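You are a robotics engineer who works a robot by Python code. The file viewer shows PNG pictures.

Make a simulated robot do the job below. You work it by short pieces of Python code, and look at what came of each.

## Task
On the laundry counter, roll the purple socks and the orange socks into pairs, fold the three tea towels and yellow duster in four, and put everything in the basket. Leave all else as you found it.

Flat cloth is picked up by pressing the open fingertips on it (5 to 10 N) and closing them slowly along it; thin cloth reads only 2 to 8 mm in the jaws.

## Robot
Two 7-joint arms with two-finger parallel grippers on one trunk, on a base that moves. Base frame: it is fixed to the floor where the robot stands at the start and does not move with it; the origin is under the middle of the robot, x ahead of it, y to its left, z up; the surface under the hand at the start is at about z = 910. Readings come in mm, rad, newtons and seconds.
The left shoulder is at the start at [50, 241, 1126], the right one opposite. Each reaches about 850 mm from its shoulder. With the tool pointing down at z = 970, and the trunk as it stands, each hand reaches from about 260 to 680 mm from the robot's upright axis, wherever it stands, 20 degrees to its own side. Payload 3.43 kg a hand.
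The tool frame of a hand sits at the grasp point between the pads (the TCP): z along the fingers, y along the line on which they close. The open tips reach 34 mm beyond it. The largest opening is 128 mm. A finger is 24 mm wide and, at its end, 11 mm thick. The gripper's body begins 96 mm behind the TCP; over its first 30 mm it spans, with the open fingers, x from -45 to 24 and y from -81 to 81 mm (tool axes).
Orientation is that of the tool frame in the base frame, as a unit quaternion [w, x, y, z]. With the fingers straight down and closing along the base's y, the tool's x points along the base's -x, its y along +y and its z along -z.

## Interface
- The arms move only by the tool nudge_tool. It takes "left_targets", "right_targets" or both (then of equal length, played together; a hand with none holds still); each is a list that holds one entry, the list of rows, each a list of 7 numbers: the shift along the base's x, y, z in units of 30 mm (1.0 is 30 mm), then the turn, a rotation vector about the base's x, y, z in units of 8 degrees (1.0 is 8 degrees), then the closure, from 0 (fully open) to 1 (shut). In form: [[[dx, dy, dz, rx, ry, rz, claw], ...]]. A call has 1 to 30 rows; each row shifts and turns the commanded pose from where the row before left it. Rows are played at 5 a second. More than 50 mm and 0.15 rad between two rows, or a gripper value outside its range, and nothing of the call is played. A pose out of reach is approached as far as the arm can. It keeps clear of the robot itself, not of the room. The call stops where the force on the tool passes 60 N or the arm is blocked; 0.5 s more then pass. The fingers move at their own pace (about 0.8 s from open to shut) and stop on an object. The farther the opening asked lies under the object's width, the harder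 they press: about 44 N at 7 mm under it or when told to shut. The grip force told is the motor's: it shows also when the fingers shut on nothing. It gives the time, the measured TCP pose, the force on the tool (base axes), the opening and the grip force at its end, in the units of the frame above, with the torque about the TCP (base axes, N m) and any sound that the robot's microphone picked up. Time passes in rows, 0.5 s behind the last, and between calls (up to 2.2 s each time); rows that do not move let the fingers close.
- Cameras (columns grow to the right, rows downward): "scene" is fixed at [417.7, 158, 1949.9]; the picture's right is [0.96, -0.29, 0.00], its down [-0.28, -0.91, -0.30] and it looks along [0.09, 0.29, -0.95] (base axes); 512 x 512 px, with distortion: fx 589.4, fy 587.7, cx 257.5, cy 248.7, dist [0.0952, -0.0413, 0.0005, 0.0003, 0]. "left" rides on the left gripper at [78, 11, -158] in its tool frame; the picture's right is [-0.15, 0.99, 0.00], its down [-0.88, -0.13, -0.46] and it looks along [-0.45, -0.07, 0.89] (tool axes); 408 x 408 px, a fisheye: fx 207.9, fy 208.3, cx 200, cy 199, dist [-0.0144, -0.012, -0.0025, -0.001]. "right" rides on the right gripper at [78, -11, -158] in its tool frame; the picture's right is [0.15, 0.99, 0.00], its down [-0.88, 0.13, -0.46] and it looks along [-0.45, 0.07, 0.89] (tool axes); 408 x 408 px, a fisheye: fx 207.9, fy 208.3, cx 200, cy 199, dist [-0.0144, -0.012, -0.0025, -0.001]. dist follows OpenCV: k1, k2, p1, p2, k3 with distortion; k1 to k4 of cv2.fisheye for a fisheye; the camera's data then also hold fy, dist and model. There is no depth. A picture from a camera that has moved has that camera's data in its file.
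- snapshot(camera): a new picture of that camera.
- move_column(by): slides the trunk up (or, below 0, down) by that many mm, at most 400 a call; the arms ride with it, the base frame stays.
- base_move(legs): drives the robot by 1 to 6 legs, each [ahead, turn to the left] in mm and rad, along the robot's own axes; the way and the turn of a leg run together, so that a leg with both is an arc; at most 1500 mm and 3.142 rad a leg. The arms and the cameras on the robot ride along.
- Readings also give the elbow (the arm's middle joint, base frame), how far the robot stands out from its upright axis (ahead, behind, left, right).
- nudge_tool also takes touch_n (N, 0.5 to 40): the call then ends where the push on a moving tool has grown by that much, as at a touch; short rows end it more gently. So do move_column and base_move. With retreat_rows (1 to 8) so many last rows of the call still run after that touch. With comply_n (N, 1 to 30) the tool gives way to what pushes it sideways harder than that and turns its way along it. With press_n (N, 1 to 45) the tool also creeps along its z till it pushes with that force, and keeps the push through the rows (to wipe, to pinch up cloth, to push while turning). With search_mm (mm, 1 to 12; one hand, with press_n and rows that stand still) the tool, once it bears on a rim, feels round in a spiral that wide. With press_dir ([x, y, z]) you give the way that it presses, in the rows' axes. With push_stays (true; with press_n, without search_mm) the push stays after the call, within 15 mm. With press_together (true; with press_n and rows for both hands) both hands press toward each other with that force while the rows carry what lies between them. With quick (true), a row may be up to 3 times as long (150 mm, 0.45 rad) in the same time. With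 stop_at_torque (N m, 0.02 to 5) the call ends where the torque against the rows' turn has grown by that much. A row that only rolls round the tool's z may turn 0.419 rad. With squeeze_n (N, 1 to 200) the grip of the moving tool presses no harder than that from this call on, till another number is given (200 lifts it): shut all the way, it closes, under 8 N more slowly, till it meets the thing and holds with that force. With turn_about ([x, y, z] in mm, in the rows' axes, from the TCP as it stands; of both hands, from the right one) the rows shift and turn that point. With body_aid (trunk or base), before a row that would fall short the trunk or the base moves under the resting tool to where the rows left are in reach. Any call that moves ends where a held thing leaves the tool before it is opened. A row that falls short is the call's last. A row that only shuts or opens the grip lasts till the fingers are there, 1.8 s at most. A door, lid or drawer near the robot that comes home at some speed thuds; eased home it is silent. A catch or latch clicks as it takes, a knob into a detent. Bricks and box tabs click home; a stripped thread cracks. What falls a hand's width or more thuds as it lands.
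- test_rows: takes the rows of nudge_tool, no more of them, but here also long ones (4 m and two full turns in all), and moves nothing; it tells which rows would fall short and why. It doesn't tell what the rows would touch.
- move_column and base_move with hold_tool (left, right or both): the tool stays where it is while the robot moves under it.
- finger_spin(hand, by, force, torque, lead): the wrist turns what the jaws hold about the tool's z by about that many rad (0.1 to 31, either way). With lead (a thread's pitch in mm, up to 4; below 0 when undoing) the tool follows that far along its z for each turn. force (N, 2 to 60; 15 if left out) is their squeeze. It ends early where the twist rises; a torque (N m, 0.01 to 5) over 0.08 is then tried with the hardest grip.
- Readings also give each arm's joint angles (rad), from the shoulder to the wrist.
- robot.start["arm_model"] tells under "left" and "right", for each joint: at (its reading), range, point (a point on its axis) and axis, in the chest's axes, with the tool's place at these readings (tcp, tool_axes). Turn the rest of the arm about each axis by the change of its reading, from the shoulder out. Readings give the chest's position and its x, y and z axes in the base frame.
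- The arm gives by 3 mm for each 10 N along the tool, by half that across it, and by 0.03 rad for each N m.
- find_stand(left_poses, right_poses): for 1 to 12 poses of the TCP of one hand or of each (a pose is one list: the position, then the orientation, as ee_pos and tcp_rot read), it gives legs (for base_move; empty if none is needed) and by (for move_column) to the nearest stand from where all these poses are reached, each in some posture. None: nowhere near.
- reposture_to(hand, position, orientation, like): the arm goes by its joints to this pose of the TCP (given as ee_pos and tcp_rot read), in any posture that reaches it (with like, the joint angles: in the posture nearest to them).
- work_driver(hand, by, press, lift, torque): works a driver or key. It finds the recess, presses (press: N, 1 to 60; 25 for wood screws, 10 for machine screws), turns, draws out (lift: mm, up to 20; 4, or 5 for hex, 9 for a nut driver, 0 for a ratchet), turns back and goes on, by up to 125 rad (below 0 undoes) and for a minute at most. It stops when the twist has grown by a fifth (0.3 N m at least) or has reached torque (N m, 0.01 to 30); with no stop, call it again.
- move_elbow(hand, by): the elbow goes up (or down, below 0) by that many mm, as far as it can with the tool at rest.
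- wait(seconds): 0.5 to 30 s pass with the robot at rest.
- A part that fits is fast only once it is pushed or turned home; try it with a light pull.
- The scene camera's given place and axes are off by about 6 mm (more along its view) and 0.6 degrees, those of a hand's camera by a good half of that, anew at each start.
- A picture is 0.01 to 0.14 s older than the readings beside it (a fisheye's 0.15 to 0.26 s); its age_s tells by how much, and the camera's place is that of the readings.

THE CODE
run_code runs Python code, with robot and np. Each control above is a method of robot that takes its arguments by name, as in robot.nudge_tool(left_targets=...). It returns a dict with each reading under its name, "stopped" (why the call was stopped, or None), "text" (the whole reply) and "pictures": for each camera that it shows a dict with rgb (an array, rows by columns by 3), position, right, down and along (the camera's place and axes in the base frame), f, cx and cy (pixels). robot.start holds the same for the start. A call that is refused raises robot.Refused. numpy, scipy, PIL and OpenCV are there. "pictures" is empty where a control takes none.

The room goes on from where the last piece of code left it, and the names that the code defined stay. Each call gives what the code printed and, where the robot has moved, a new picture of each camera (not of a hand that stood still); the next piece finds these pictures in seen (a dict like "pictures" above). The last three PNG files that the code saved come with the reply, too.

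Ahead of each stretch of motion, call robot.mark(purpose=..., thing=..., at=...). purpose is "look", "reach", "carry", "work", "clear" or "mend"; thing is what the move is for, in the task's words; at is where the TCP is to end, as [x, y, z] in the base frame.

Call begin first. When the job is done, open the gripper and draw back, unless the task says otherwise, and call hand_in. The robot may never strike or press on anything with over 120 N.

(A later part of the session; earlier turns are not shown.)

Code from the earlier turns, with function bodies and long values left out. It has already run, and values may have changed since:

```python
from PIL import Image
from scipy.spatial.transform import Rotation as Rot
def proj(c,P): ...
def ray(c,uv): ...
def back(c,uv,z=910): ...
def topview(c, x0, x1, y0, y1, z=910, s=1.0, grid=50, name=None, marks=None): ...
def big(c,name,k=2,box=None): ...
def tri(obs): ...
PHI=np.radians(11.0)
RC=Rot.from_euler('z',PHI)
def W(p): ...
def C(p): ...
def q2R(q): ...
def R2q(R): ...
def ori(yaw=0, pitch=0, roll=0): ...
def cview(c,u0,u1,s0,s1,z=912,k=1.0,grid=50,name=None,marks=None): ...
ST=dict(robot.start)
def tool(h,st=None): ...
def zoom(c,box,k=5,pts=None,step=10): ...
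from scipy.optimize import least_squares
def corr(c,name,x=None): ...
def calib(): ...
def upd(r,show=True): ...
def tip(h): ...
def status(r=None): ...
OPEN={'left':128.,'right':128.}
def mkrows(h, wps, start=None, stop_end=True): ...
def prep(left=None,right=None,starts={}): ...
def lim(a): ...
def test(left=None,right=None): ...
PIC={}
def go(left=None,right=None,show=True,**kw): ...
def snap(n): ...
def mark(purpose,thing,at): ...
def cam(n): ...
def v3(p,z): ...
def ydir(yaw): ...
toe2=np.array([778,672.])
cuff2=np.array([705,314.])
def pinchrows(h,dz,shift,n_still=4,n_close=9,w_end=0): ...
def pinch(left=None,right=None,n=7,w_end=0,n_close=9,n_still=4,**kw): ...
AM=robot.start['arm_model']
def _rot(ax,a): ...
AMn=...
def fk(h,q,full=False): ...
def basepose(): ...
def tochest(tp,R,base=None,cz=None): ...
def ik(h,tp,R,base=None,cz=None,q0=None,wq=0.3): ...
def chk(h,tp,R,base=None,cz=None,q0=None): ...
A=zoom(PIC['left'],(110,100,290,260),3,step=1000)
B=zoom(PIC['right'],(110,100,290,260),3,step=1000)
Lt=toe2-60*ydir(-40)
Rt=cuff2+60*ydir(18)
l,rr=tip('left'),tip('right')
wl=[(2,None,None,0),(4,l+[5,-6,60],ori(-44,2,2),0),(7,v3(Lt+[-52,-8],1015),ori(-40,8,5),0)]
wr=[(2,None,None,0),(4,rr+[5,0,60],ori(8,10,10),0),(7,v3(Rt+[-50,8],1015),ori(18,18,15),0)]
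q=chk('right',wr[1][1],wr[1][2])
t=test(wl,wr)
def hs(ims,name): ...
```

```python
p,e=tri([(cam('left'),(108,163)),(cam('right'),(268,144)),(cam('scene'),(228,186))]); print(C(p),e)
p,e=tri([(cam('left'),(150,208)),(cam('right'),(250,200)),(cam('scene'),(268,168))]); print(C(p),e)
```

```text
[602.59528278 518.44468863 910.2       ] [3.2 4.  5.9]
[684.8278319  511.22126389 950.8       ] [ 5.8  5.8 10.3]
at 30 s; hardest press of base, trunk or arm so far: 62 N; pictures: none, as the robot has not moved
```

```python
def low(R,w):
    pts=np.array([[x,y,0] for x in(-12,12) for y in(-w/2-9,w/2+9)])
    return -R.apply(pts)[:,2].min()
def wp(n,p,z,R,w): return (n,v3(p,z+low(R,max(w,3))),R,w)
wl=[(3,v3(Lt+[-22,-3],965),ori(-40,8,4),0),wp(4,Lt,916,ori(-40,8,2),0),wp(6,Lt+20*ydir(-40),914.5,ori(-40,8,0),46),wp(4,Lt+20*ydir(-40)+[-10,0],975,ori(-40,8,0),50)]
wr=[(3,v3(Rt+[-22,3],970),ori(18,19,14),0),wp(4,Rt,916,ori(18,21,12),0),wp(6,Rt-20*ydir(18),914.5,ori(18,22,6),46),wp(4,Rt-20*ydir(18)+[-15,-25],975,ori(14,20,6),50)]
q=None
for w in wr: q=chk('right',w[1],w[2],q0=q)
t=test(wl,wr)
if 'every row' in t['text']: r=go(wl,wr)
```

```text
right [664. 374. 970.] base None q [ 1.8  -0.14 -1.58  1.12  1.66 -1.25  1.  ] err 0.0
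right [686. 371. 922.] base None q [ 1.68 -0.15 -1.58  1.09  1.49 -1.22  1.  ] err 0.0
right [693. 352. 922.] base None q [ 1.68 -0.16 -1.57  1.1   1.42 -1.3   1.  ] err 0.0
right [678. 327. 983.] base None q [ 1.84 -0.11 -1.57  1.16  1.57 -1.39  1.06] err 0.0
{'left_targets': (17, 24.4, 0.01), 'right_targets': (17, 22.9, 0.026)}
every row is in reach
  | left joints allow a turn about the tool's z of: [2.269, -3.84]
  | right joints allow a turn about the tool's z of: [2.094, -4.014]
  | hardest press of base, trunk or arm so far: 62 N
  | stops so far: 3
left tip [741.9 641.4 976.2] yaw/roll/pitch [-40.4   0.1   8.1] w 50.2 F [-1.2 -0.7 -0.3] g 0.0 q [-1.03  2.44  0.71  0.77  2.3  -1.45 -0.82]
right tip [677.6 326.6 983. ] yaw/roll/pitch [14.   6.  19.9] w 50.2 F [ 0.7 -0.  -0.6] g 0.1 q [ 1.97 -0.12 -1.77  1.17  1.79 -1.24  1.04]
t 34.4 base [145. 190.] -0.3 chest z 1126.4
at 34 s; hardest press of base, trunk or arm so far: 62 N; pictures: scene, right, left
```

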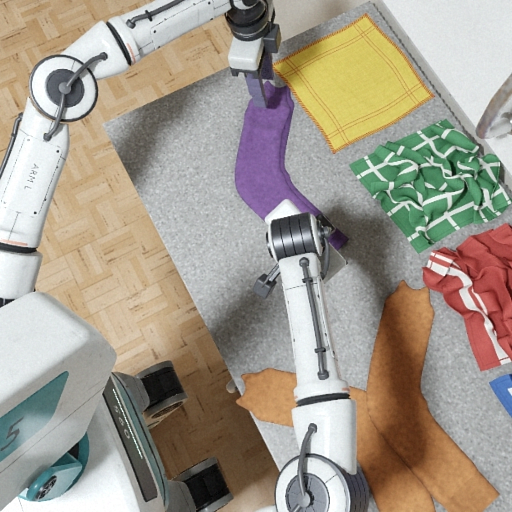

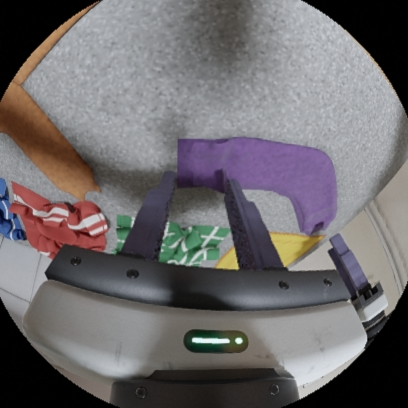

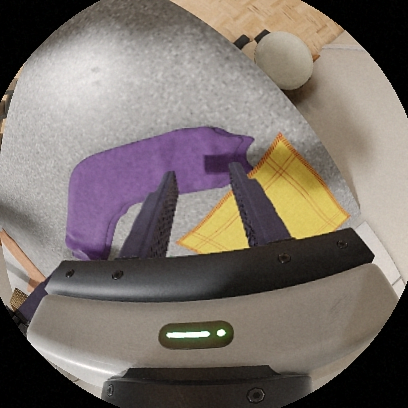

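```python
PIC.update(seen)
def enh(I,g=0.6):
    a=np.array(I).astype(float)/255; return Image.fromarray((255*a**g).astype(np.uint8))
A=cview(cam('right'),580,830,270,720,z=913,k=2.2); B=cview(cam('left'),580,830,270,720,z=913,k=2.2)
enh(Image.fromarray(np.vstack([np.array(A),np.array(B)]))).save('a.png')
hs([enh(zoom(PIC['left'],(50,110,280,270),3,step=1000)),enh(zoom(PIC['right'],(150,110,350,270),3,step=1000))],'b.png')
```

```text
at 34 s; hardest press of base, trunk or arm so far: 62 N; pictures: a.png, b.png
```

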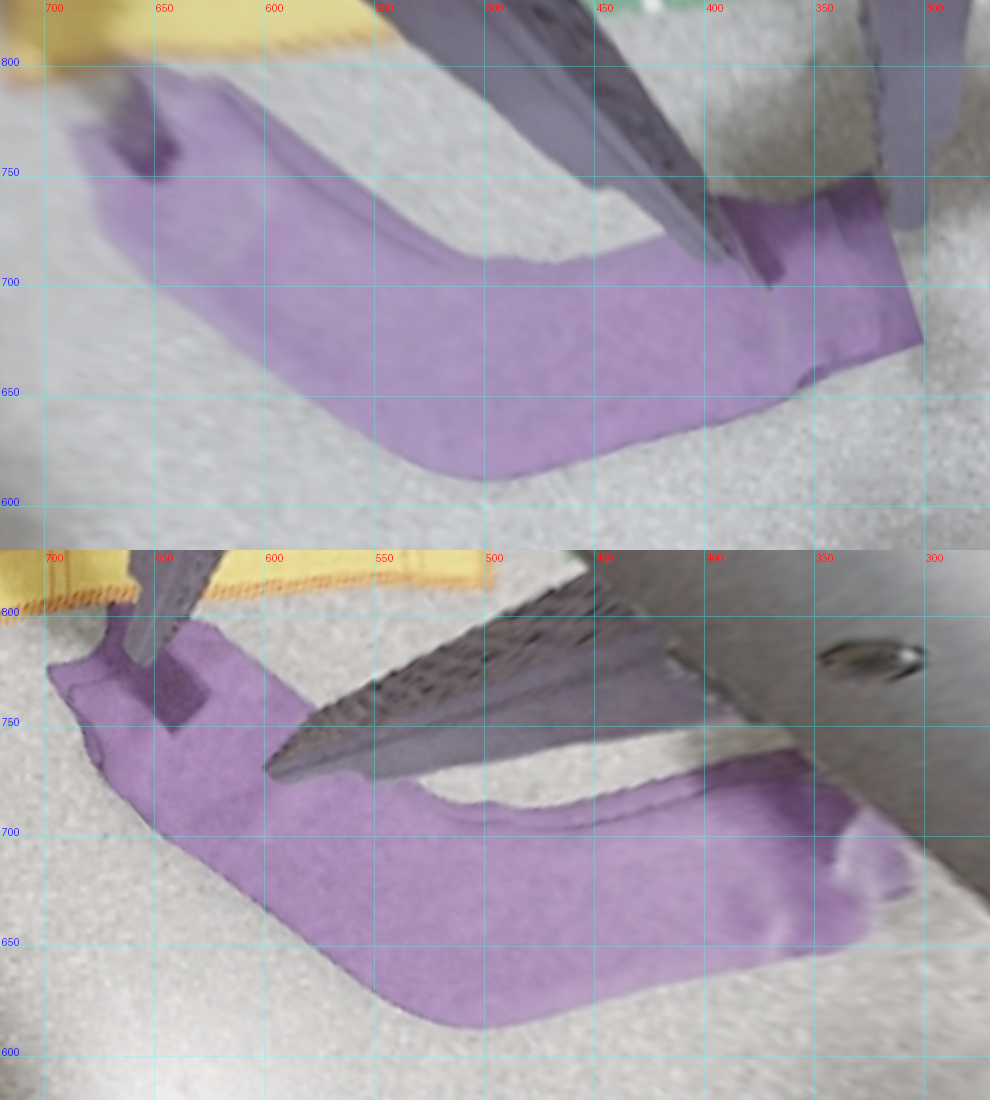

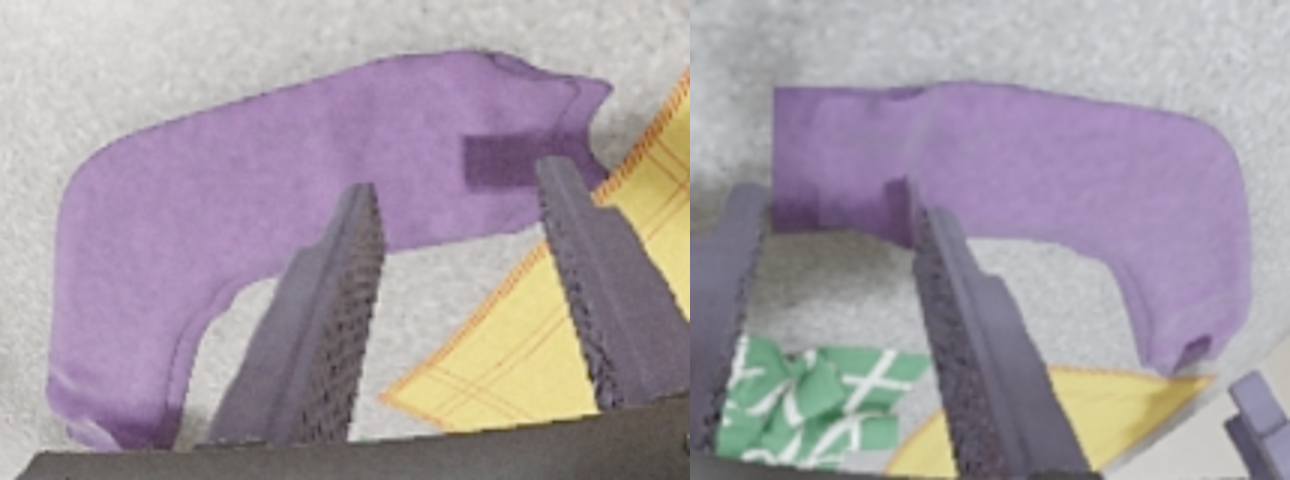

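```python
poses=[((768,660),ori(-40,10,-6)),((690,570),ori(-40,5,30)),((720,605),ori(-38,5,-6)),((655,510),ori(-25,5,45)),((680,550),ori(-25,5,-8)),((660,440),ori(5,8,45)),((660,470),ori(10,5,-8)),((690,370),ori(18,10,45)),((680,400),ori(18,5,-8)),((705,310),ori(18,15,45))]
for hd in(0,-10,-16):
    q=None
    for p,R in poses: q=chk('left',v3(p,915),R,(145,190,hd),q0=q)
    print()
```

```text
left [768. 660. 915.] base (145, 190, 0) q [-1.13  2.55  0.32  0.64  2.8  -1.33 -1.03] err 25.7
left [690. 570. 915.] base (145, 190, 0) q [-0.66  2.55  0.33  1.87  1.56 -0.87  0.28] err 0.0
left [720. 605. 915.] base (145, 190, 0) q [-1.13  2.42  0.78  0.9   2.27 -1.42 -0.68] err 0.0
left [655. 510. 915.] base (145, 190, 0) q [-1.1   2.55  0.93  1.98  1.21 -1.63  0.86] err 0.0
left [680. 550. 915.] base (145, 190, 0) q [-1.13  2.23  1.04  1.3   2.02 -1.41 -0.14] err 0.0
left [660. 440. 915.] base (145, 190, 0) q [-1.13  2.55  1.09  1.85  1.44 -1.76  1.13] err 91.6
left [660. 470. 915.] base (145, 190, 0) q [-1.13  2.22  1.14  1.64  1.86 -1.32  0.82] err 0.0
left [690. 370. 915.] base (145, 190, 0) q [-1.13  2.55  1.15  1.8   1.53 -1.73  1.27] err 165.3
left [680. 400. 915.] base (145, 190, 0) q [-1.13  2.42  1.11  1.6   1.88 -1.25  1.1 ] err 0.0
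left [705. 310. 915.] base (145, 190, 0) q [-1.13  2.55  1.19  1.87  1.48 -1.67  1.3 ] err 205.2

left [768. 660. 915.] base (145, 190, -10) q [-1.13  2.25  0.6   0.61  2.44 -1.46 -0.98] err 0.0
left [690. 570. 915.] base (145, 190, -10) q [-0.77  1.89  0.71  2.03  1.21 -1.41  0.21] err 0.0
left [720. 605. 915.] base (145, 190, -10) q [-1.07  2.02  0.98  1.14  1.95 -1.51 -0.53] err 0.0
left [655. 510. 915.] base (145, 190, -10) q [-1.11  2.24  0.95  2.15  1.12 -1.78  0.88] err 0.0
left [680. 550. 915.] base (145, 190, -10) q [-1.13  1.88  1.18  1.49  1.84 -1.53 -0.05] err 0.0
left [660. 440. 915.] base (145, 190, -10) q [-1.13  2.55  0.98  1.8   1.52 -1.84  1.25] err 30.8
left [660. 470. 915.] base (145, 190, -10) q [-1.07  1.9   1.15  1.82  1.75 -1.42  0.89] err 0.0
left [690. 370. 915.] base (145, 190, -10) q [-1.13  2.55  1.06  1.71  1.61 -1.83  1.35] err 102.0
left [680. 400. 915.] base (145, 190, -10) q [-1.13  2.1   1.18  1.79  1.75 -1.36  1.2 ] err 0.0
left [705. 310. 915.] base (145, 190, -10) q [-1.13  2.55  1.11  1.78  1.55 -1.78  1.38] err 143.9

left [768. 660. 915.] base (145, 190, -16) q [-0.96  2.03  0.61  0.78  2.24 -1.46 -0.91] err 0.0
left [690. 570. 915.] base (145, 190, -16) q [-0.74  1.62  0.79  2.11  1.1  -1.58  0.13] err 0.0
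left [720. 605. 915.] base (145, 190, -16) q [-0.94  1.82  0.94  1.25  1.85 -1.57 -0.49] err 0.0
left [655. 510. 915.] base (145, 190, -16) q [-1.06  2.06  0.91  2.24  1.09 -1.85  0.89] err 0.0
left [680. 550. 915.] base (145, 190, -16) q [-0.98  1.69  1.09  1.58  1.78 -1.6  -0.03] err 0.0
left [660. 440. 915.] base (145, 190, -16) q [-1.13  2.52  0.91  1.79  1.55 -1.87  1.32] err 0.0
left [660. 470. 915.] base (145, 190, -16) q [-0.96  1.7   1.09  1.9   1.7  -1.5   0.91] err 0.0
left [690. 370. 915.] base (145, 190, -16) q [-1.13  2.55  0.98  1.65  1.65 -1.87  1.4 ] err 63.2
left [680. 400. 915.] base (145, 190, -16) q [-1.06  1.92  1.13  1.89  1.71 -1.4   1.23] err 0.0
left [705. 310. 915.] base (145, 190, -16) q [-1.13  2.55  1.06  1.72  1.59 -1.84  1.43] err 105.8
at 34 s; hardest press of base, trunk or arm so far: 62 N; pictures: none, as the robot has not moved
```

```python
q=np.array([2.1,1.0,-2.2,1.0,2.2,-1.4,-0.8])
for p,R in poses: q=chk('left',v3(p,915),R,(145,190,-20),q0=q)
mark('reach','purple socks',[768,660,915])
r=upd(robot.base_move(legs=[[0,float(np.radians(-20))]],hold_tool='left'))
```

```text
left [768. 660. 915.] base (145, 190, -20) q [ 2.2   1.3  -2.31  0.86  1.97 -1.54 -0.84] err 0.0
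left [690. 570. 915.] base (145, 190, -20) q [ 2.29  1.68 -2.16  2.16  1.04 -1.68  0.06] err 0.0
left [720. 605. 915.] base (145, 190, -20) q [ 2.21  1.47 -2.11  1.3   1.74 -1.66 -0.48] err 0.0
left [655. 510. 915.] base (145, 190, -20) q [ 2.05  1.23 -2.18  2.31  1.03 -1.93  0.86] err 0.0
left [680. 550. 915.] base (145, 190, -20) q [ 2.21  1.59 -2.03  1.63  1.71 -1.67 -0.02] err 0.0
left [660. 440. 915.] base (145, 190, -20) q [ 1.96  0.78 -2.15  1.87  1.49 -1.96  1.35] err 0.0
left [660. 470. 915.] base (145, 190, -20) q [ 2.15  1.58 -1.96  1.95  1.65 -1.58  0.91] err 0.0
left [690. 370. 915.] base (145, 190, -20) q [ 1.87  0.5  -2.11  1.45  1.64 -1.99  1.4 ] err 0.0
left [680. 400. 915.] base (145, 190, -20) q [ 2.03  1.36 -1.91  1.94  1.66 -1.48  1.24] err 0.0
left [705. 310. 915.] base (145, 190, -20) q [ 1.82  0.31 -2.09  1.3   1.62 -1.99  1.4 ] err 0.0
  | hardest press of base, trunk or arm so far: 62 N
  | stops so far: 3
left tip [745.2 637.4 976.2] yaw/roll/pitch [-40.7   0.1   8. ] w 50.2 F [-0.7  1.9 -0.2] g 0.0 q [-0.28  1.81  0.35  1.2   1.84 -1.6  -0.63]
right tip [691.7 132.3 983.1] yaw/roll/pitch [-6.3  5.9 19.9] w 50.2 F [-0.2 -0.4  0. ] g 0.0 q [ 1.98 -0.12 -1.78  1.16  1.8  -1.24  1.04]
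t 38.3 base [144. 191.] -20.7 chest z 1125.6
at 38 s; hardest press of base, trunk or arm so far: 62 N; pictures: scene, right, left
```

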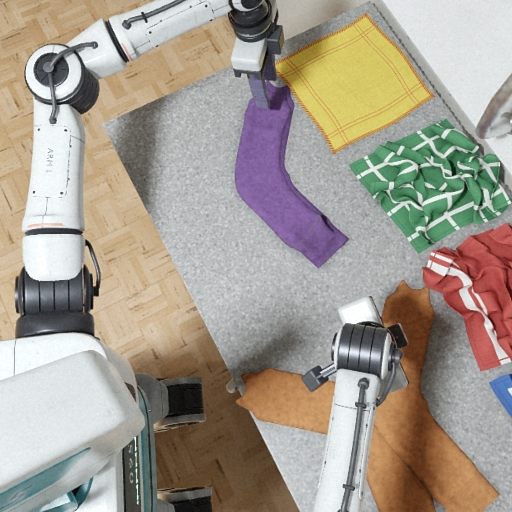

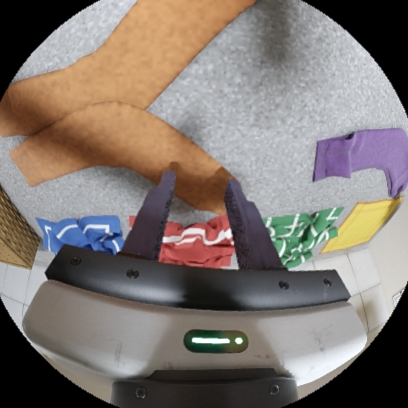

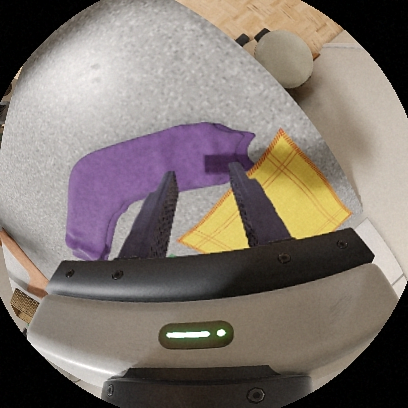

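```python
PIC.update(seen); P3=dict(seen)
enh(cview(cam('scene'),580,830,270,720,z=914,k=2.2),0.75).save('a.png')
cview(cam('right'),560,1080,-560,480,z=914,k=1.1,name='b.png')
q0=np.array(ST['left_joint angles'])
tp=np.array([762,652,985.]); R=ori(-40,12,-6)
q1=chk('left',tp,R,q0=[2.3,1.3,-2.3,1.0,1.9,-1.5,-0.7])
b=basepose(); Rb=Rot.from_euler('z',b[2],degrees=True)
for t in np.linspace(0,1,9):
    p,M,pts,_=fk('left',q0+(q1-q0)*t,True)
    print((Rb.apply(p+34*M[:,2])+[b[0],b[1],1126]).round(0),(Rb.apply(pts[3])+[b[0],b[1],1126]).round(0))
```

```text
left [762. 652. 985.] base None q [ 2.41  1.32 -2.28  0.88  1.88 -1.7  -0.78] err 0.0
[746. 638. 977.] [ 420.  664. 1198.]
[725. 674. 962.] [ 400.  678. 1182.]
[710. 686. 937.] [ 392.  685. 1161.]
[706. 679. 912.] [ 394.  686. 1140.]
[713. 660. 896.] [ 407.  681. 1127.]
[726. 640. 895.] [ 424.  672. 1125.]
[742. 628. 910.] [ 440.  662. 1135.]
[756. 630. 941.] [ 450.  654. 1157.]
[762. 652. 985.] [ 448.  650. 1186.]
at 38 s; hardest press of base, trunk or arm so far: 62 N; pictures: a.png, b.png
```

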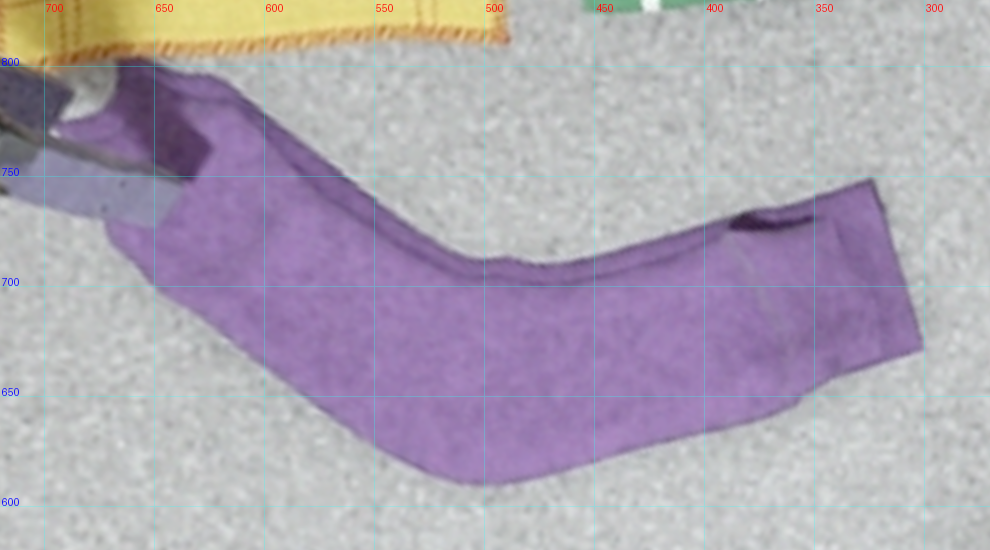

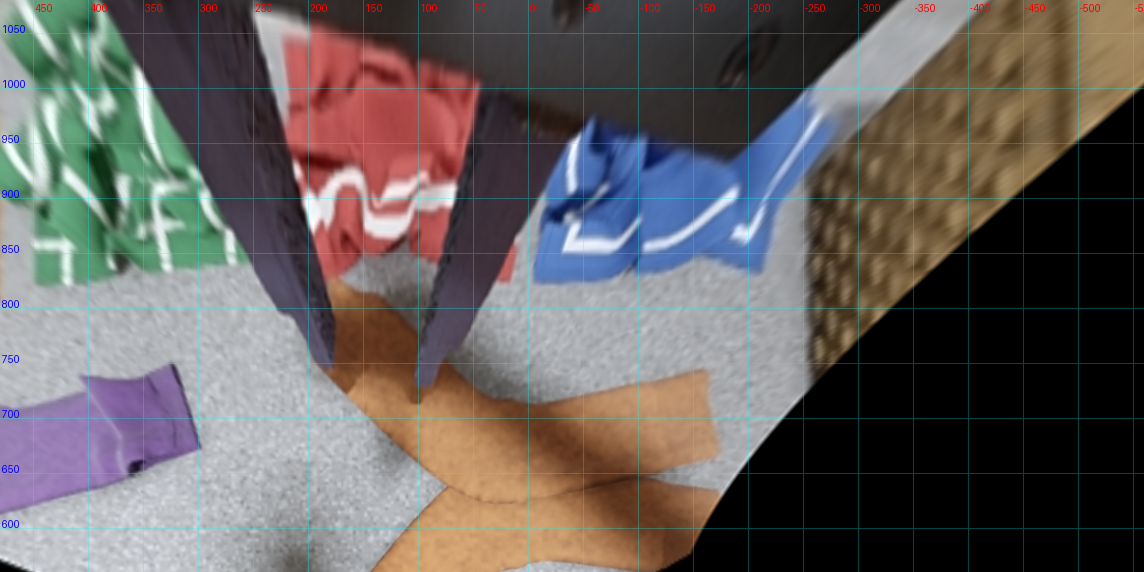

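```python
def pathinfo(h,q0,q1):
    b=basepose(); Rb=Rot.from_euler('z',b[2],degrees=True); out=[]
    for t in np.linspace(0,1,15):
        p,M=fk(h,q0+(q1-q0)*t); out.append(Rb.apply(p+34*M[:,2])+[b[0],b[1],1126])
    out=np.array(out); return out.min(0).round(0),out.max(0).round(0)
for z in(985,1020,1060):
  for seed in ([1.6,1.3,-1.4,1.0,1.2,-1.7,-0.7],[2.0,1.3,-1.8,1.0,1.5,-1.6,-0.7],[2.5,1.2,-2.4,1.0,2.0,-1.6,-0.7],[2.9,1.1,-2.5,1.0,2.2,-1.5,-0.7],[1.2,1.3,-1.0,1.0,1.0,-1.7,-0.7]):
    q1,e=ik('left',[750,642,z],ori(-40,12,-6),q0=seed,wq=3)
    print(z,q1.round(2),round(e,1),pathinfo('left',q0,q1))
```

```text
985 [ 1.7   1.41 -1.25  1.01  1.57 -1.87 -0.69] 0.0 (array([711., 638., 944.]), array([750., 691., 985.]))
985 [ 2.07  1.41 -1.73  1.01  1.68 -1.8  -0.69] 0.0 (array([708., 638., 931.]), array([750., 690., 985.]))
985 [ 2.58  1.36 -2.44  1.01  1.87 -1.7  -0.72] 0.0 (array([705., 617., 902.]), array([750., 681., 985.]))
985 [ 2.65  1.34 -2.55  1.01  1.92 -1.67 -0.72] 0.0 (array([705., 609., 896.]), array([751., 679., 985.]))
985 [ 1.35  1.37 -0.78  1.01  1.44 -1.94 -0.69] 0.0 (array([715., 638., 954.]), array([750., 692., 985.]))
1020 [ 1.79  1.35 -1.22  0.94  1.5  -1.97 -0.7 ] 0.0 (array([710., 638., 953.]), array([ 750.,  695., 1020.]))
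1020 [ 2.13  1.36 -1.71  0.94  1.65 -1.89 -0.7 ] 0.0 (array([708., 638., 937.]), array([ 750.,  690., 1020.]))
1020 [ 2.61  1.29 -2.43  0.94  1.9  -1.76 -0.73] 0.0 (array([705., 607., 904.]), array([ 753.,  679., 1020.]))
1020 [ 2.67  1.27 -2.55  0.94  1.95 -1.73 -0.74] 0.0 (array([705., 598., 897.]), array([ 754.,  677., 1020.]))
1020 [ 1.7   1.34 -1.09  0.94  1.45 -1.99 -0.7 ] 0.1 (array([711., 638., 956.]), array([ 750.,  695., 1020.]))
1060 [ 2.17  1.28 -1.63  0.83  1.58 -1.99 -0.73] 0.1 (array([707., 636., 941.]), array([ 750.,  693., 1060.]))
1060 [ 2.21  1.28 -1.7   0.83  1.6  -1.98 -0.73] 0.0 (array([707., 634., 938.]), array([ 751.,  692., 1060.]))
1060 [ 2.62  1.21 -2.43  0.83  1.94 -1.83 -0.77] 0.0 (array([704., 595., 901.]), array([ 756.,  677., 1060.]))
1060 [ 2.67  1.18 -2.55  0.83  2.   -1.8  -0.78] 0.0 (array([703., 585., 893.]), array([ 758.,  674., 1060.]))
1060 [ 2.17  1.28 -1.63  0.83  1.58 -1.99 -0.73] 0.3 (array([708., 636., 941.]), array([ 750.,  693., 1060.]))
at 38 s; hardest press of base, trunk or arm so far: 62 N; pictures: none, as the robot has not moved
```

```python
def repost(h,tp,R,like):
    p=W(tp)-R.apply([0,0,34])
    return upd(robot.reposture_to(hand=h,position=[float(v) for v in p],orientation=R2q(R),like=[float(v) for v in like]))
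R=ori(-40,8,-4.5); tp=np.array([760,654,990.])
q1,e=ik('left',tp,R,q0=[1.7,1.41,-1.25,1.0,1.57,-1.87,-0.69],wq=3); print(q1.round(2),e,pathinfo('left',q0,q1))
try:
    r=repost('left',tp,R,q1)
    if not r['stopped']:
        wl=[wp(6,(767,661),917,ori(-40,6,-4.5),50)]
        t=test(wl)
        if 'every row' in t['text']: r=go(wl)
except robot.Refused as ex: print('refused',ex)
```

```text
[ 1.75  1.32 -1.27  0.88  1.46 -1.91 -0.75] 0.025961479043799147 (array([710., 638., 929.]), array([760., 702., 990.]))
  | hardest press of base, trunk or arm so far: 62 N
  | stops so far: 3
left tip [759.8 654.3 990.1] yaw/roll/pitch [-39.9  -4.8   8.1] w 50.2 F [ 0.5  1.2 -0.1] g 0.0 q [ 1.68  1.3  -1.16  0.87  1.41 -1.94 -0.77]
right tip [691.8 132.2 983.1] yaw/roll/pitch [-6.3  5.9 19.9] w 50.2 F [ 0.6 -0.4 -0.1] g 0.0 q [ 1.99 -0.12 -1.8   1.17  1.82 -1.23  1.04]
t 42.4 base [144. 191.] -20.7 chest z 1126.2
{'left_targets': (6, 16.8, 0.009)}
every row is in reach
  | left joints allow a turn about the tool's z of: [2.094, -3.665]
  | hardest press of base, trunk or arm so far: 62 N
  | stops so far: 3
left tip [767.  659.9 920.6] yaw/roll/pitch [-39.9  -4.3   5.7] w 50.2 F [-0.2  2.2 -0.8] g 0.0 q [ 1.49  1.32 -1.18  0.88  1.48 -1.78 -0.78]
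right tip [691.8 132.  983.2] yaw/roll/pitch [-6.3  5.9 19.9] w 50.2 F [ 0.8 -0.5 -0.3] g 0.1 q [ 1.99 -0.12 -1.8   1.17  1.82 -1.23  1.04]
t 44.1 base [144. 191.] -20.7 chest z 1126.2
at 44 s; hardest press of base, trunk or arm so far: 62 N; pictures: scene, left
```

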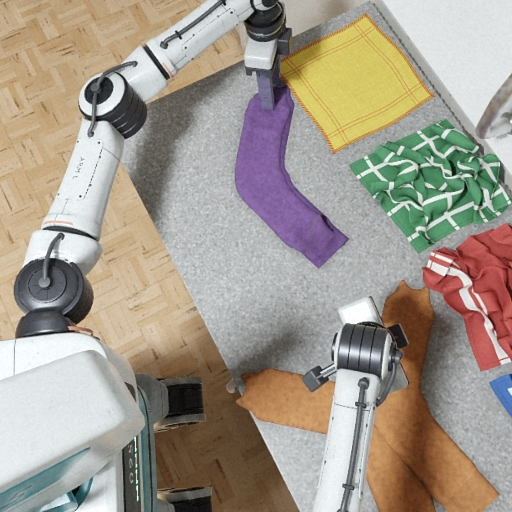

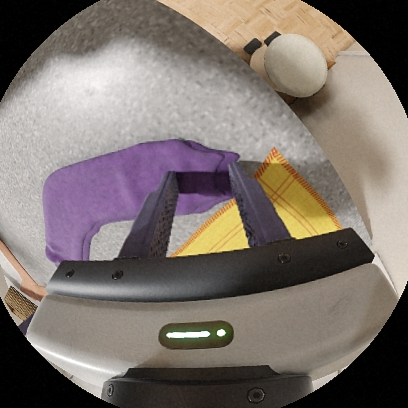

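```python
PIC.update(seen)
def foot(h,z=None):
    p,R=tool(h); w=ST[h+'_grip_width']
    P=p+R.apply([[x,sg*y,34] for sg in(-1,1) for x in(-12,12) for y in(w/2,w/2+9)])
    if z is not None: P[:,2]=z
    return P
def handzoom(h,box=(120,110,290,250),k=5,z=None,g=0.65):
    c=cam(h); return enh(zoom(c,box,k,pts=proj(c,foot(h,z)) if z else None,step=1000),g)
handzoom('left',z=912).save('a.png')
```

```text
at 44 s; hardest press of base, trunk or arm so far: 62 N; pictures: a.png
```

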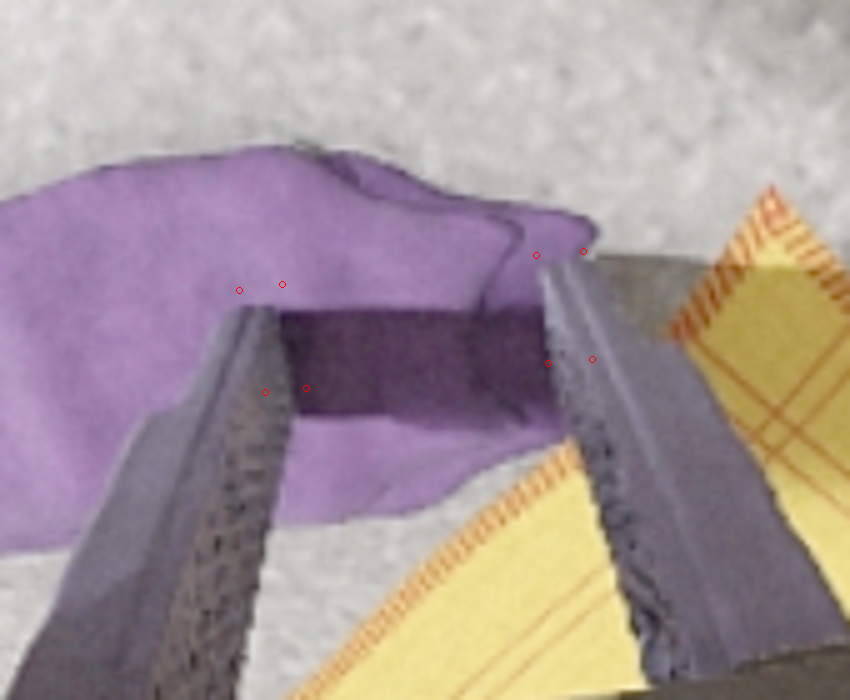

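```python
def pinchrows(h,dz,shift,n_still=4,n_close=9,w_end=0,pre=(0,0),rot=None):
    rows=[]; c0=1-OPEN[h]/128; c1=1-w_end/128; p=W([pre[0],pre[1],dz])/2/30
    for i in range(2): rows.append([*p,0,0,0,c0])
    for i in range(n_still): rows.append([0,0,0,0,0,0,c0])
    d=W([shift[0],shift[1],0])/n_close/30
    for i in range(n_close): rows.append([d[0],d[1],0,0,0,0,c0+(c1-c0)*(i+1)/n_close])
    for i in range(2): rows.append([0,0,0,0,0,0,c1])
    return [[[float(v) for v in r] for r in rows]]
def pinch(left=None,right=None,n=7,w_end=0,n_close=9,n_still=4,**kw):
    a={}
    for h,x in(('left',left),('right',right)):
        if x is not None: a[h+'_targets']=pinchrows(h,x[0],x[1],n_still,n_close,w_end,x[2] if len(x)>2 else (0,0))
    r=robot.nudge_tool(**a,press_n=n,press_dir=[0,0,-1],**kw)
    for h,x in(('left',left),('right',right)):
        if x is not None: OPEN[h]=w_end
    return upd(r)
d=ydir(-40)
mark('work','purple socks',v3(np.array([767,660])-20*d,912))
r=pinch(left=(-5,-22*d,3*d))
snap('left'); handzoom('left').save('a.png')
```

```text
| left joints allow a turn about the tool's z of: [2.269, -3.665]
  | hardest press of base, trunk or arm so far: 62 N
  | stops so far: 3
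left tip [755.7 646.4 914.3] yaw/roll/pitch [-40.4  -3.9   5.8] w 5.7 F [3.6 2.6 6.9] g 5.5 q [ 1.43  1.39 -1.18  1.03  1.53 -1.74 -0.7 ]
right tip [691.4 131.9 983.5] yaw/roll/pitch [-6.3  6.  20. ] w 50.2 F [ 1.5 -0.4 -1.3] g 0.0 q [ 1.99 -0.12 -1.8   1.17  1.82 -1.23  1.04]
t 47.6 base [144. 191.] -20.7 chest z 1126.2
at 48 s; hardest press of base, trunk or arm so far: 62 N; pictures: scene, left, a.png
```

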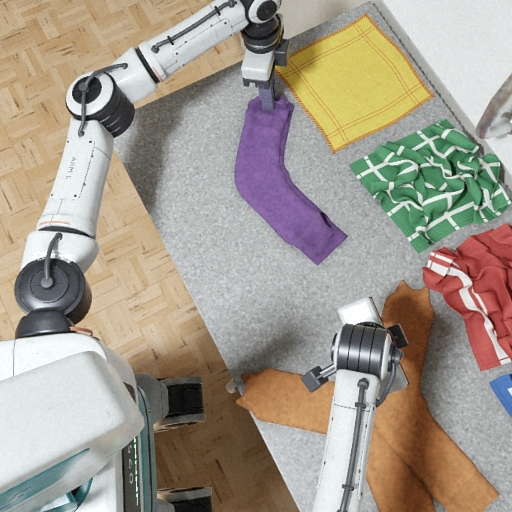

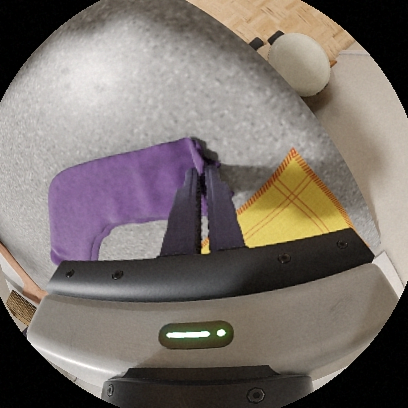

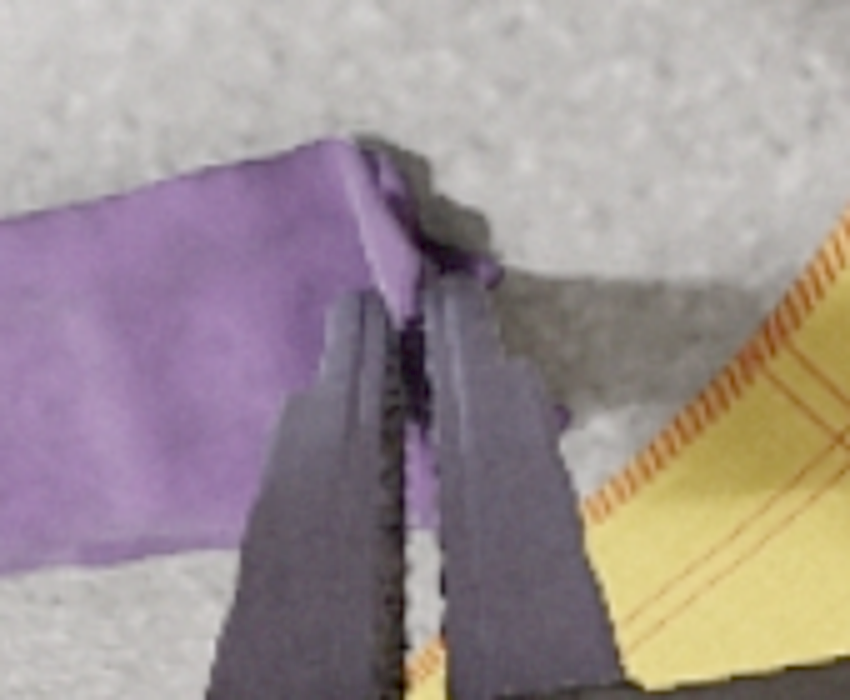

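```python
p0=tip('left')[:2]; e=-ydir(-40)
wl=[(1,None,None,0),(3,v3(p0+14*e,943),ori(-40,6,8),0),(3,v3(p0+45*e,952),ori(-40,5,27),0),wp(4,p0+70*e,922,ori(-40,5,42),0)]
t=test(wl)
if 'every row' in t['text']: r=go(wl)
snap('left'); snap('right'); hs([handzoom('left',k=4),enh(zoom(PIC['right'],(300,100,408,240),4,step=1000))],'a.png')
```

```text
{'left_targets': (11, 15.8, 0.122)}
every row is in reach
  | left joints allow a turn about the tool's z of: [3.142, -2.793]
  | hardest press of base, trunk or arm so far: 62 N
  | stops so far: 3
left tip [709.9 592.1 925.6] yaw/roll/pitch [-39.7  41.6   5.3] w 3.6 F [-0.8  0.1  1.2] g 43.8 q [ 1.26  1.68 -1.28  2.21  0.86 -1.59  0.18]
right tip [691.7 132.2 983.2] yaw/roll/pitch [-6.3  5.9 19.9] w 50.2 F [ 0.3 -0.2 -0.7] g 0.1 q [ 1.99 -0.12 -1.8   1.17  1.82 -1.23  1.04]
t 50.2 base [144. 191.] -20.7 chest z 1126.2
at 50 s; hardest press of base, trunk or arm so far: 62 N; pictures: scene, left, a.png
```

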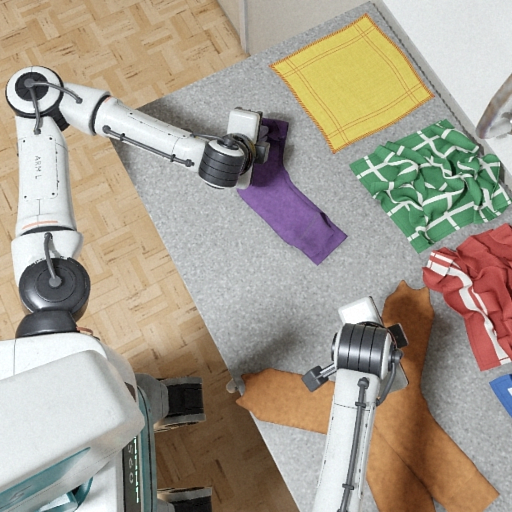

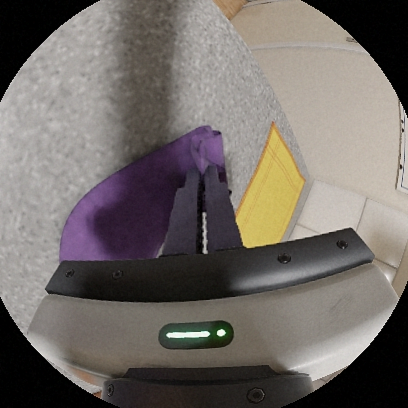

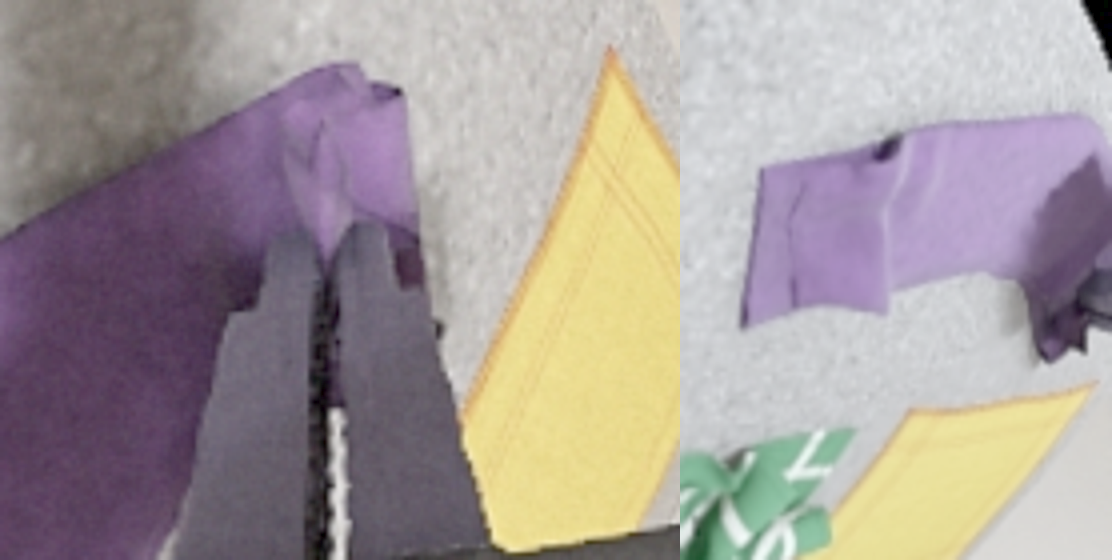

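```python
PIC.update(seen)
hs([handzoom('left',box=(165,110,245,210),k=8,g=0.6),enh(zoom(PIC['scene'],(225,100,305,200),8,step=1000),0.6)],'a.png')
```

```text
at 50 s; hardest press of base, trunk or arm so far: 62 N; pictures: a.png
```

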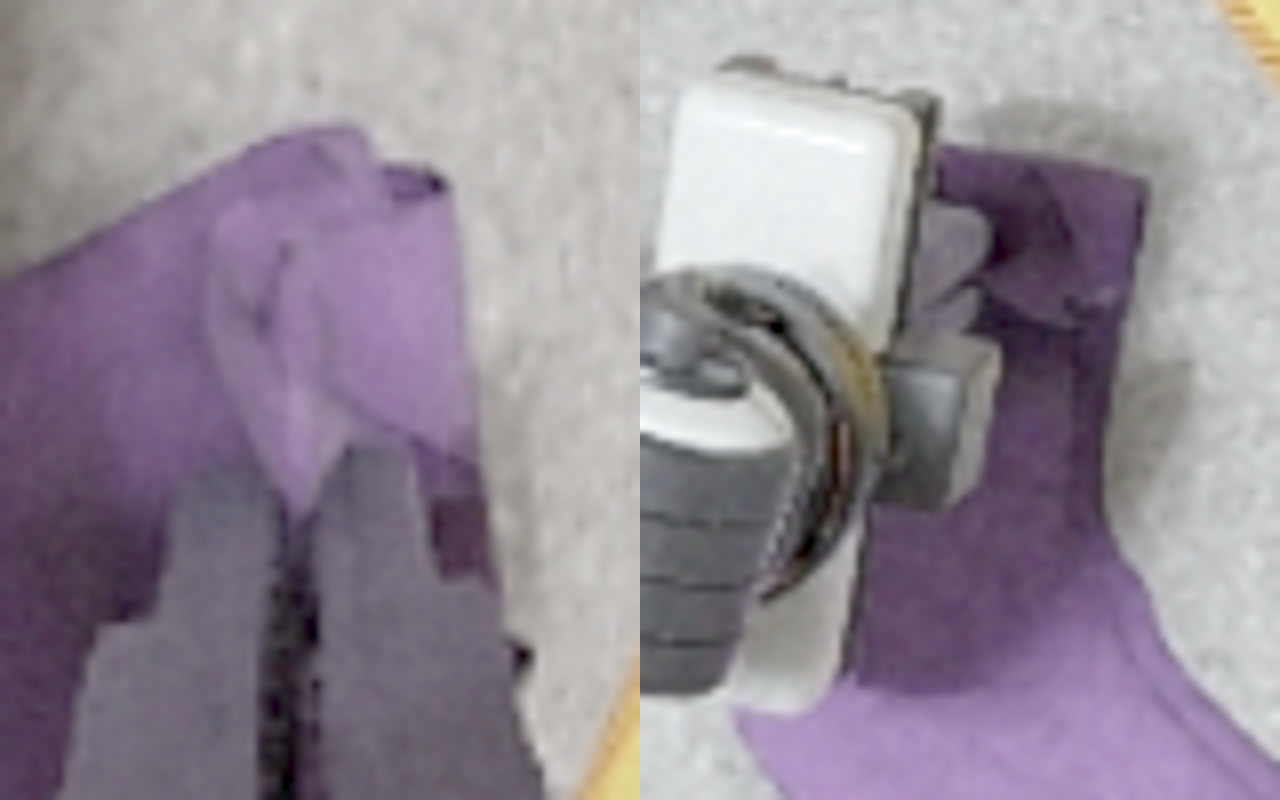

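```python
t0_=tip('left'); R=tool('left')[1]
ty=C(R.apply([0,1,0])); tz=C(R.apply([0,0,1]))
a1=t0_+13*ty; a2=a1-40*tz
wl=[(4,a1,None,30),(4,a2,ori(-40,5,34),34),(6,v3(p0+45*e,975),ori(-40,5,-4),64)]
t=test(wl)
if 'every row' in t['text']: r=go(wl)
snap('left'); snap('right'); hs([handzoom('left',k=4),enh(zoom(PIC['right'],(300,100,408,240),4,step=1000))],'a.png')
```

```text
{'left_targets': (14, 15.7, 0.153)}
every row is in reach
Traceback (most recent call last):
  File "code32", line 7, in <module>
    if 'every row' in t['text']: r=go(wl)
                                   ~~^^^^
  File "code8", line 56, in go
    r=robot.nudge_tool(**a,**kw); OPEN.update(we)
Refused: row 11 steps farther than a row can; nothing moved
at 53 s; hardest press of base, trunk or arm so far: 62 N; pictures: scene
```

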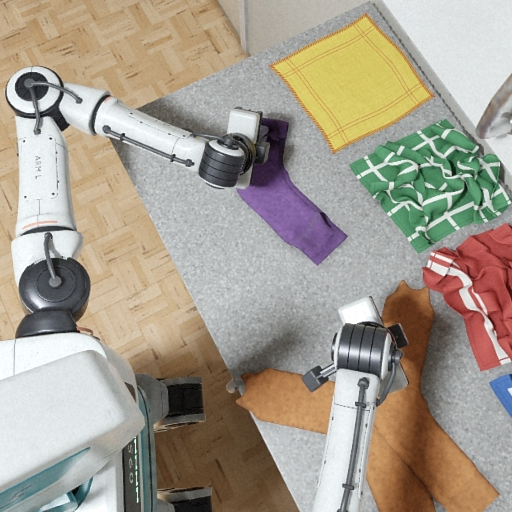

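```python
def run(left=None,right=None,**kw):
    a,_=prep(left,right); L=lim(a)
    if any(v[0]>30 or v[1]>49.5 or v[2]>0.149 for v in L.values()): print('LIMIT',L); return None
    t=robot.test_rows(**a)
    if 'every row' not in t['text']: print(t['text']); return None
    return go(left,right,**kw)
wl=[(4,a1,None,30),(4,a2,ori(-40,5,34),34),(7,v3(p0+45*e,975),ori(-40,5,-4),64)]
r=run(wl)
snap('left'); snap('right'); hs([handzoom('left',k=4),enh(zoom(PIC['right'],(300,100,408,240),4,step=1000))],'a.png')
```

```text
| left joints allow a turn about the tool's z of: [2.443, -3.491]
  | hardest press of base, trunk or arm so far: 62 N
  | stops so far: 3
left tip [726.5 612.3 974.6] yaw/roll/pitch [-40.1  -3.9   5.2] w 64.2 F [-0.4  0.9 -1.1] g 0.1 q [ 1.44  1.42 -1.01  1.24  1.52 -1.93 -0.52]
right tip [691.8 132.1 983.3] yaw/roll/pitch [-6.3  5.9 19.9] w 50.2 F [ 0.3 -0.5 -0.3] g 0.1 q [ 1.99 -0.12 -1.8   1.17  1.82 -1.23  1.04]
t 57.8 base [144. 191.] -20.7 chest z 1126.2
at 58 s; hardest press of base, trunk or arm so far: 62 N; pictures: scene, left, a.png
```

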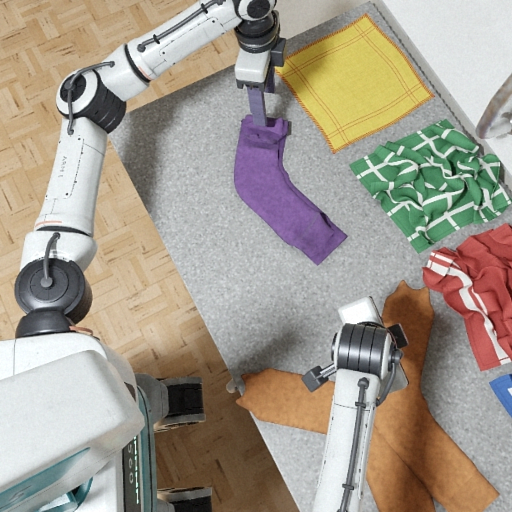

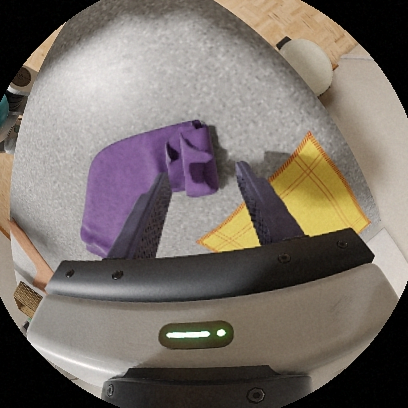

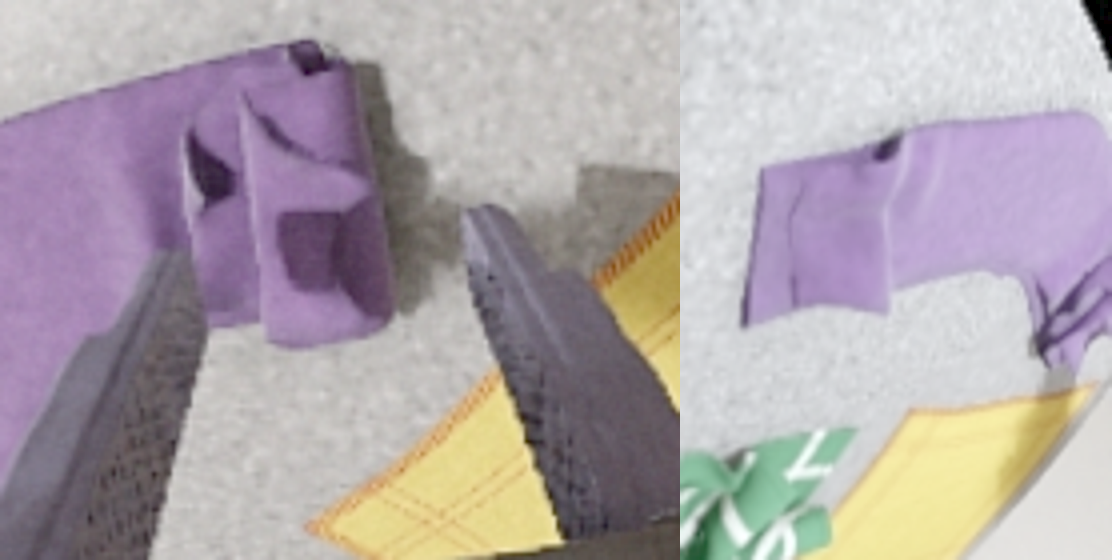

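```python
PIC.update(seen)
hs([enh(cview(cam('scene'),620,800,500,690,z=918,k=3.5,grid=20),0.6),enh(cview(cam('left'),620,800,500,690,z=918,k=3.5,grid=20),0.6)],'a.png')
hs([handzoom('left',box=(155,110,235,210),k=8,g=0.6),enh(zoom(PIC['scene'],(225,100,305,200),8,step=1000),0.6)],'b.png')
```

```text
at 58 s; hardest press of base, trunk or arm so far: 62 N; pictures: a.png, b.png
```

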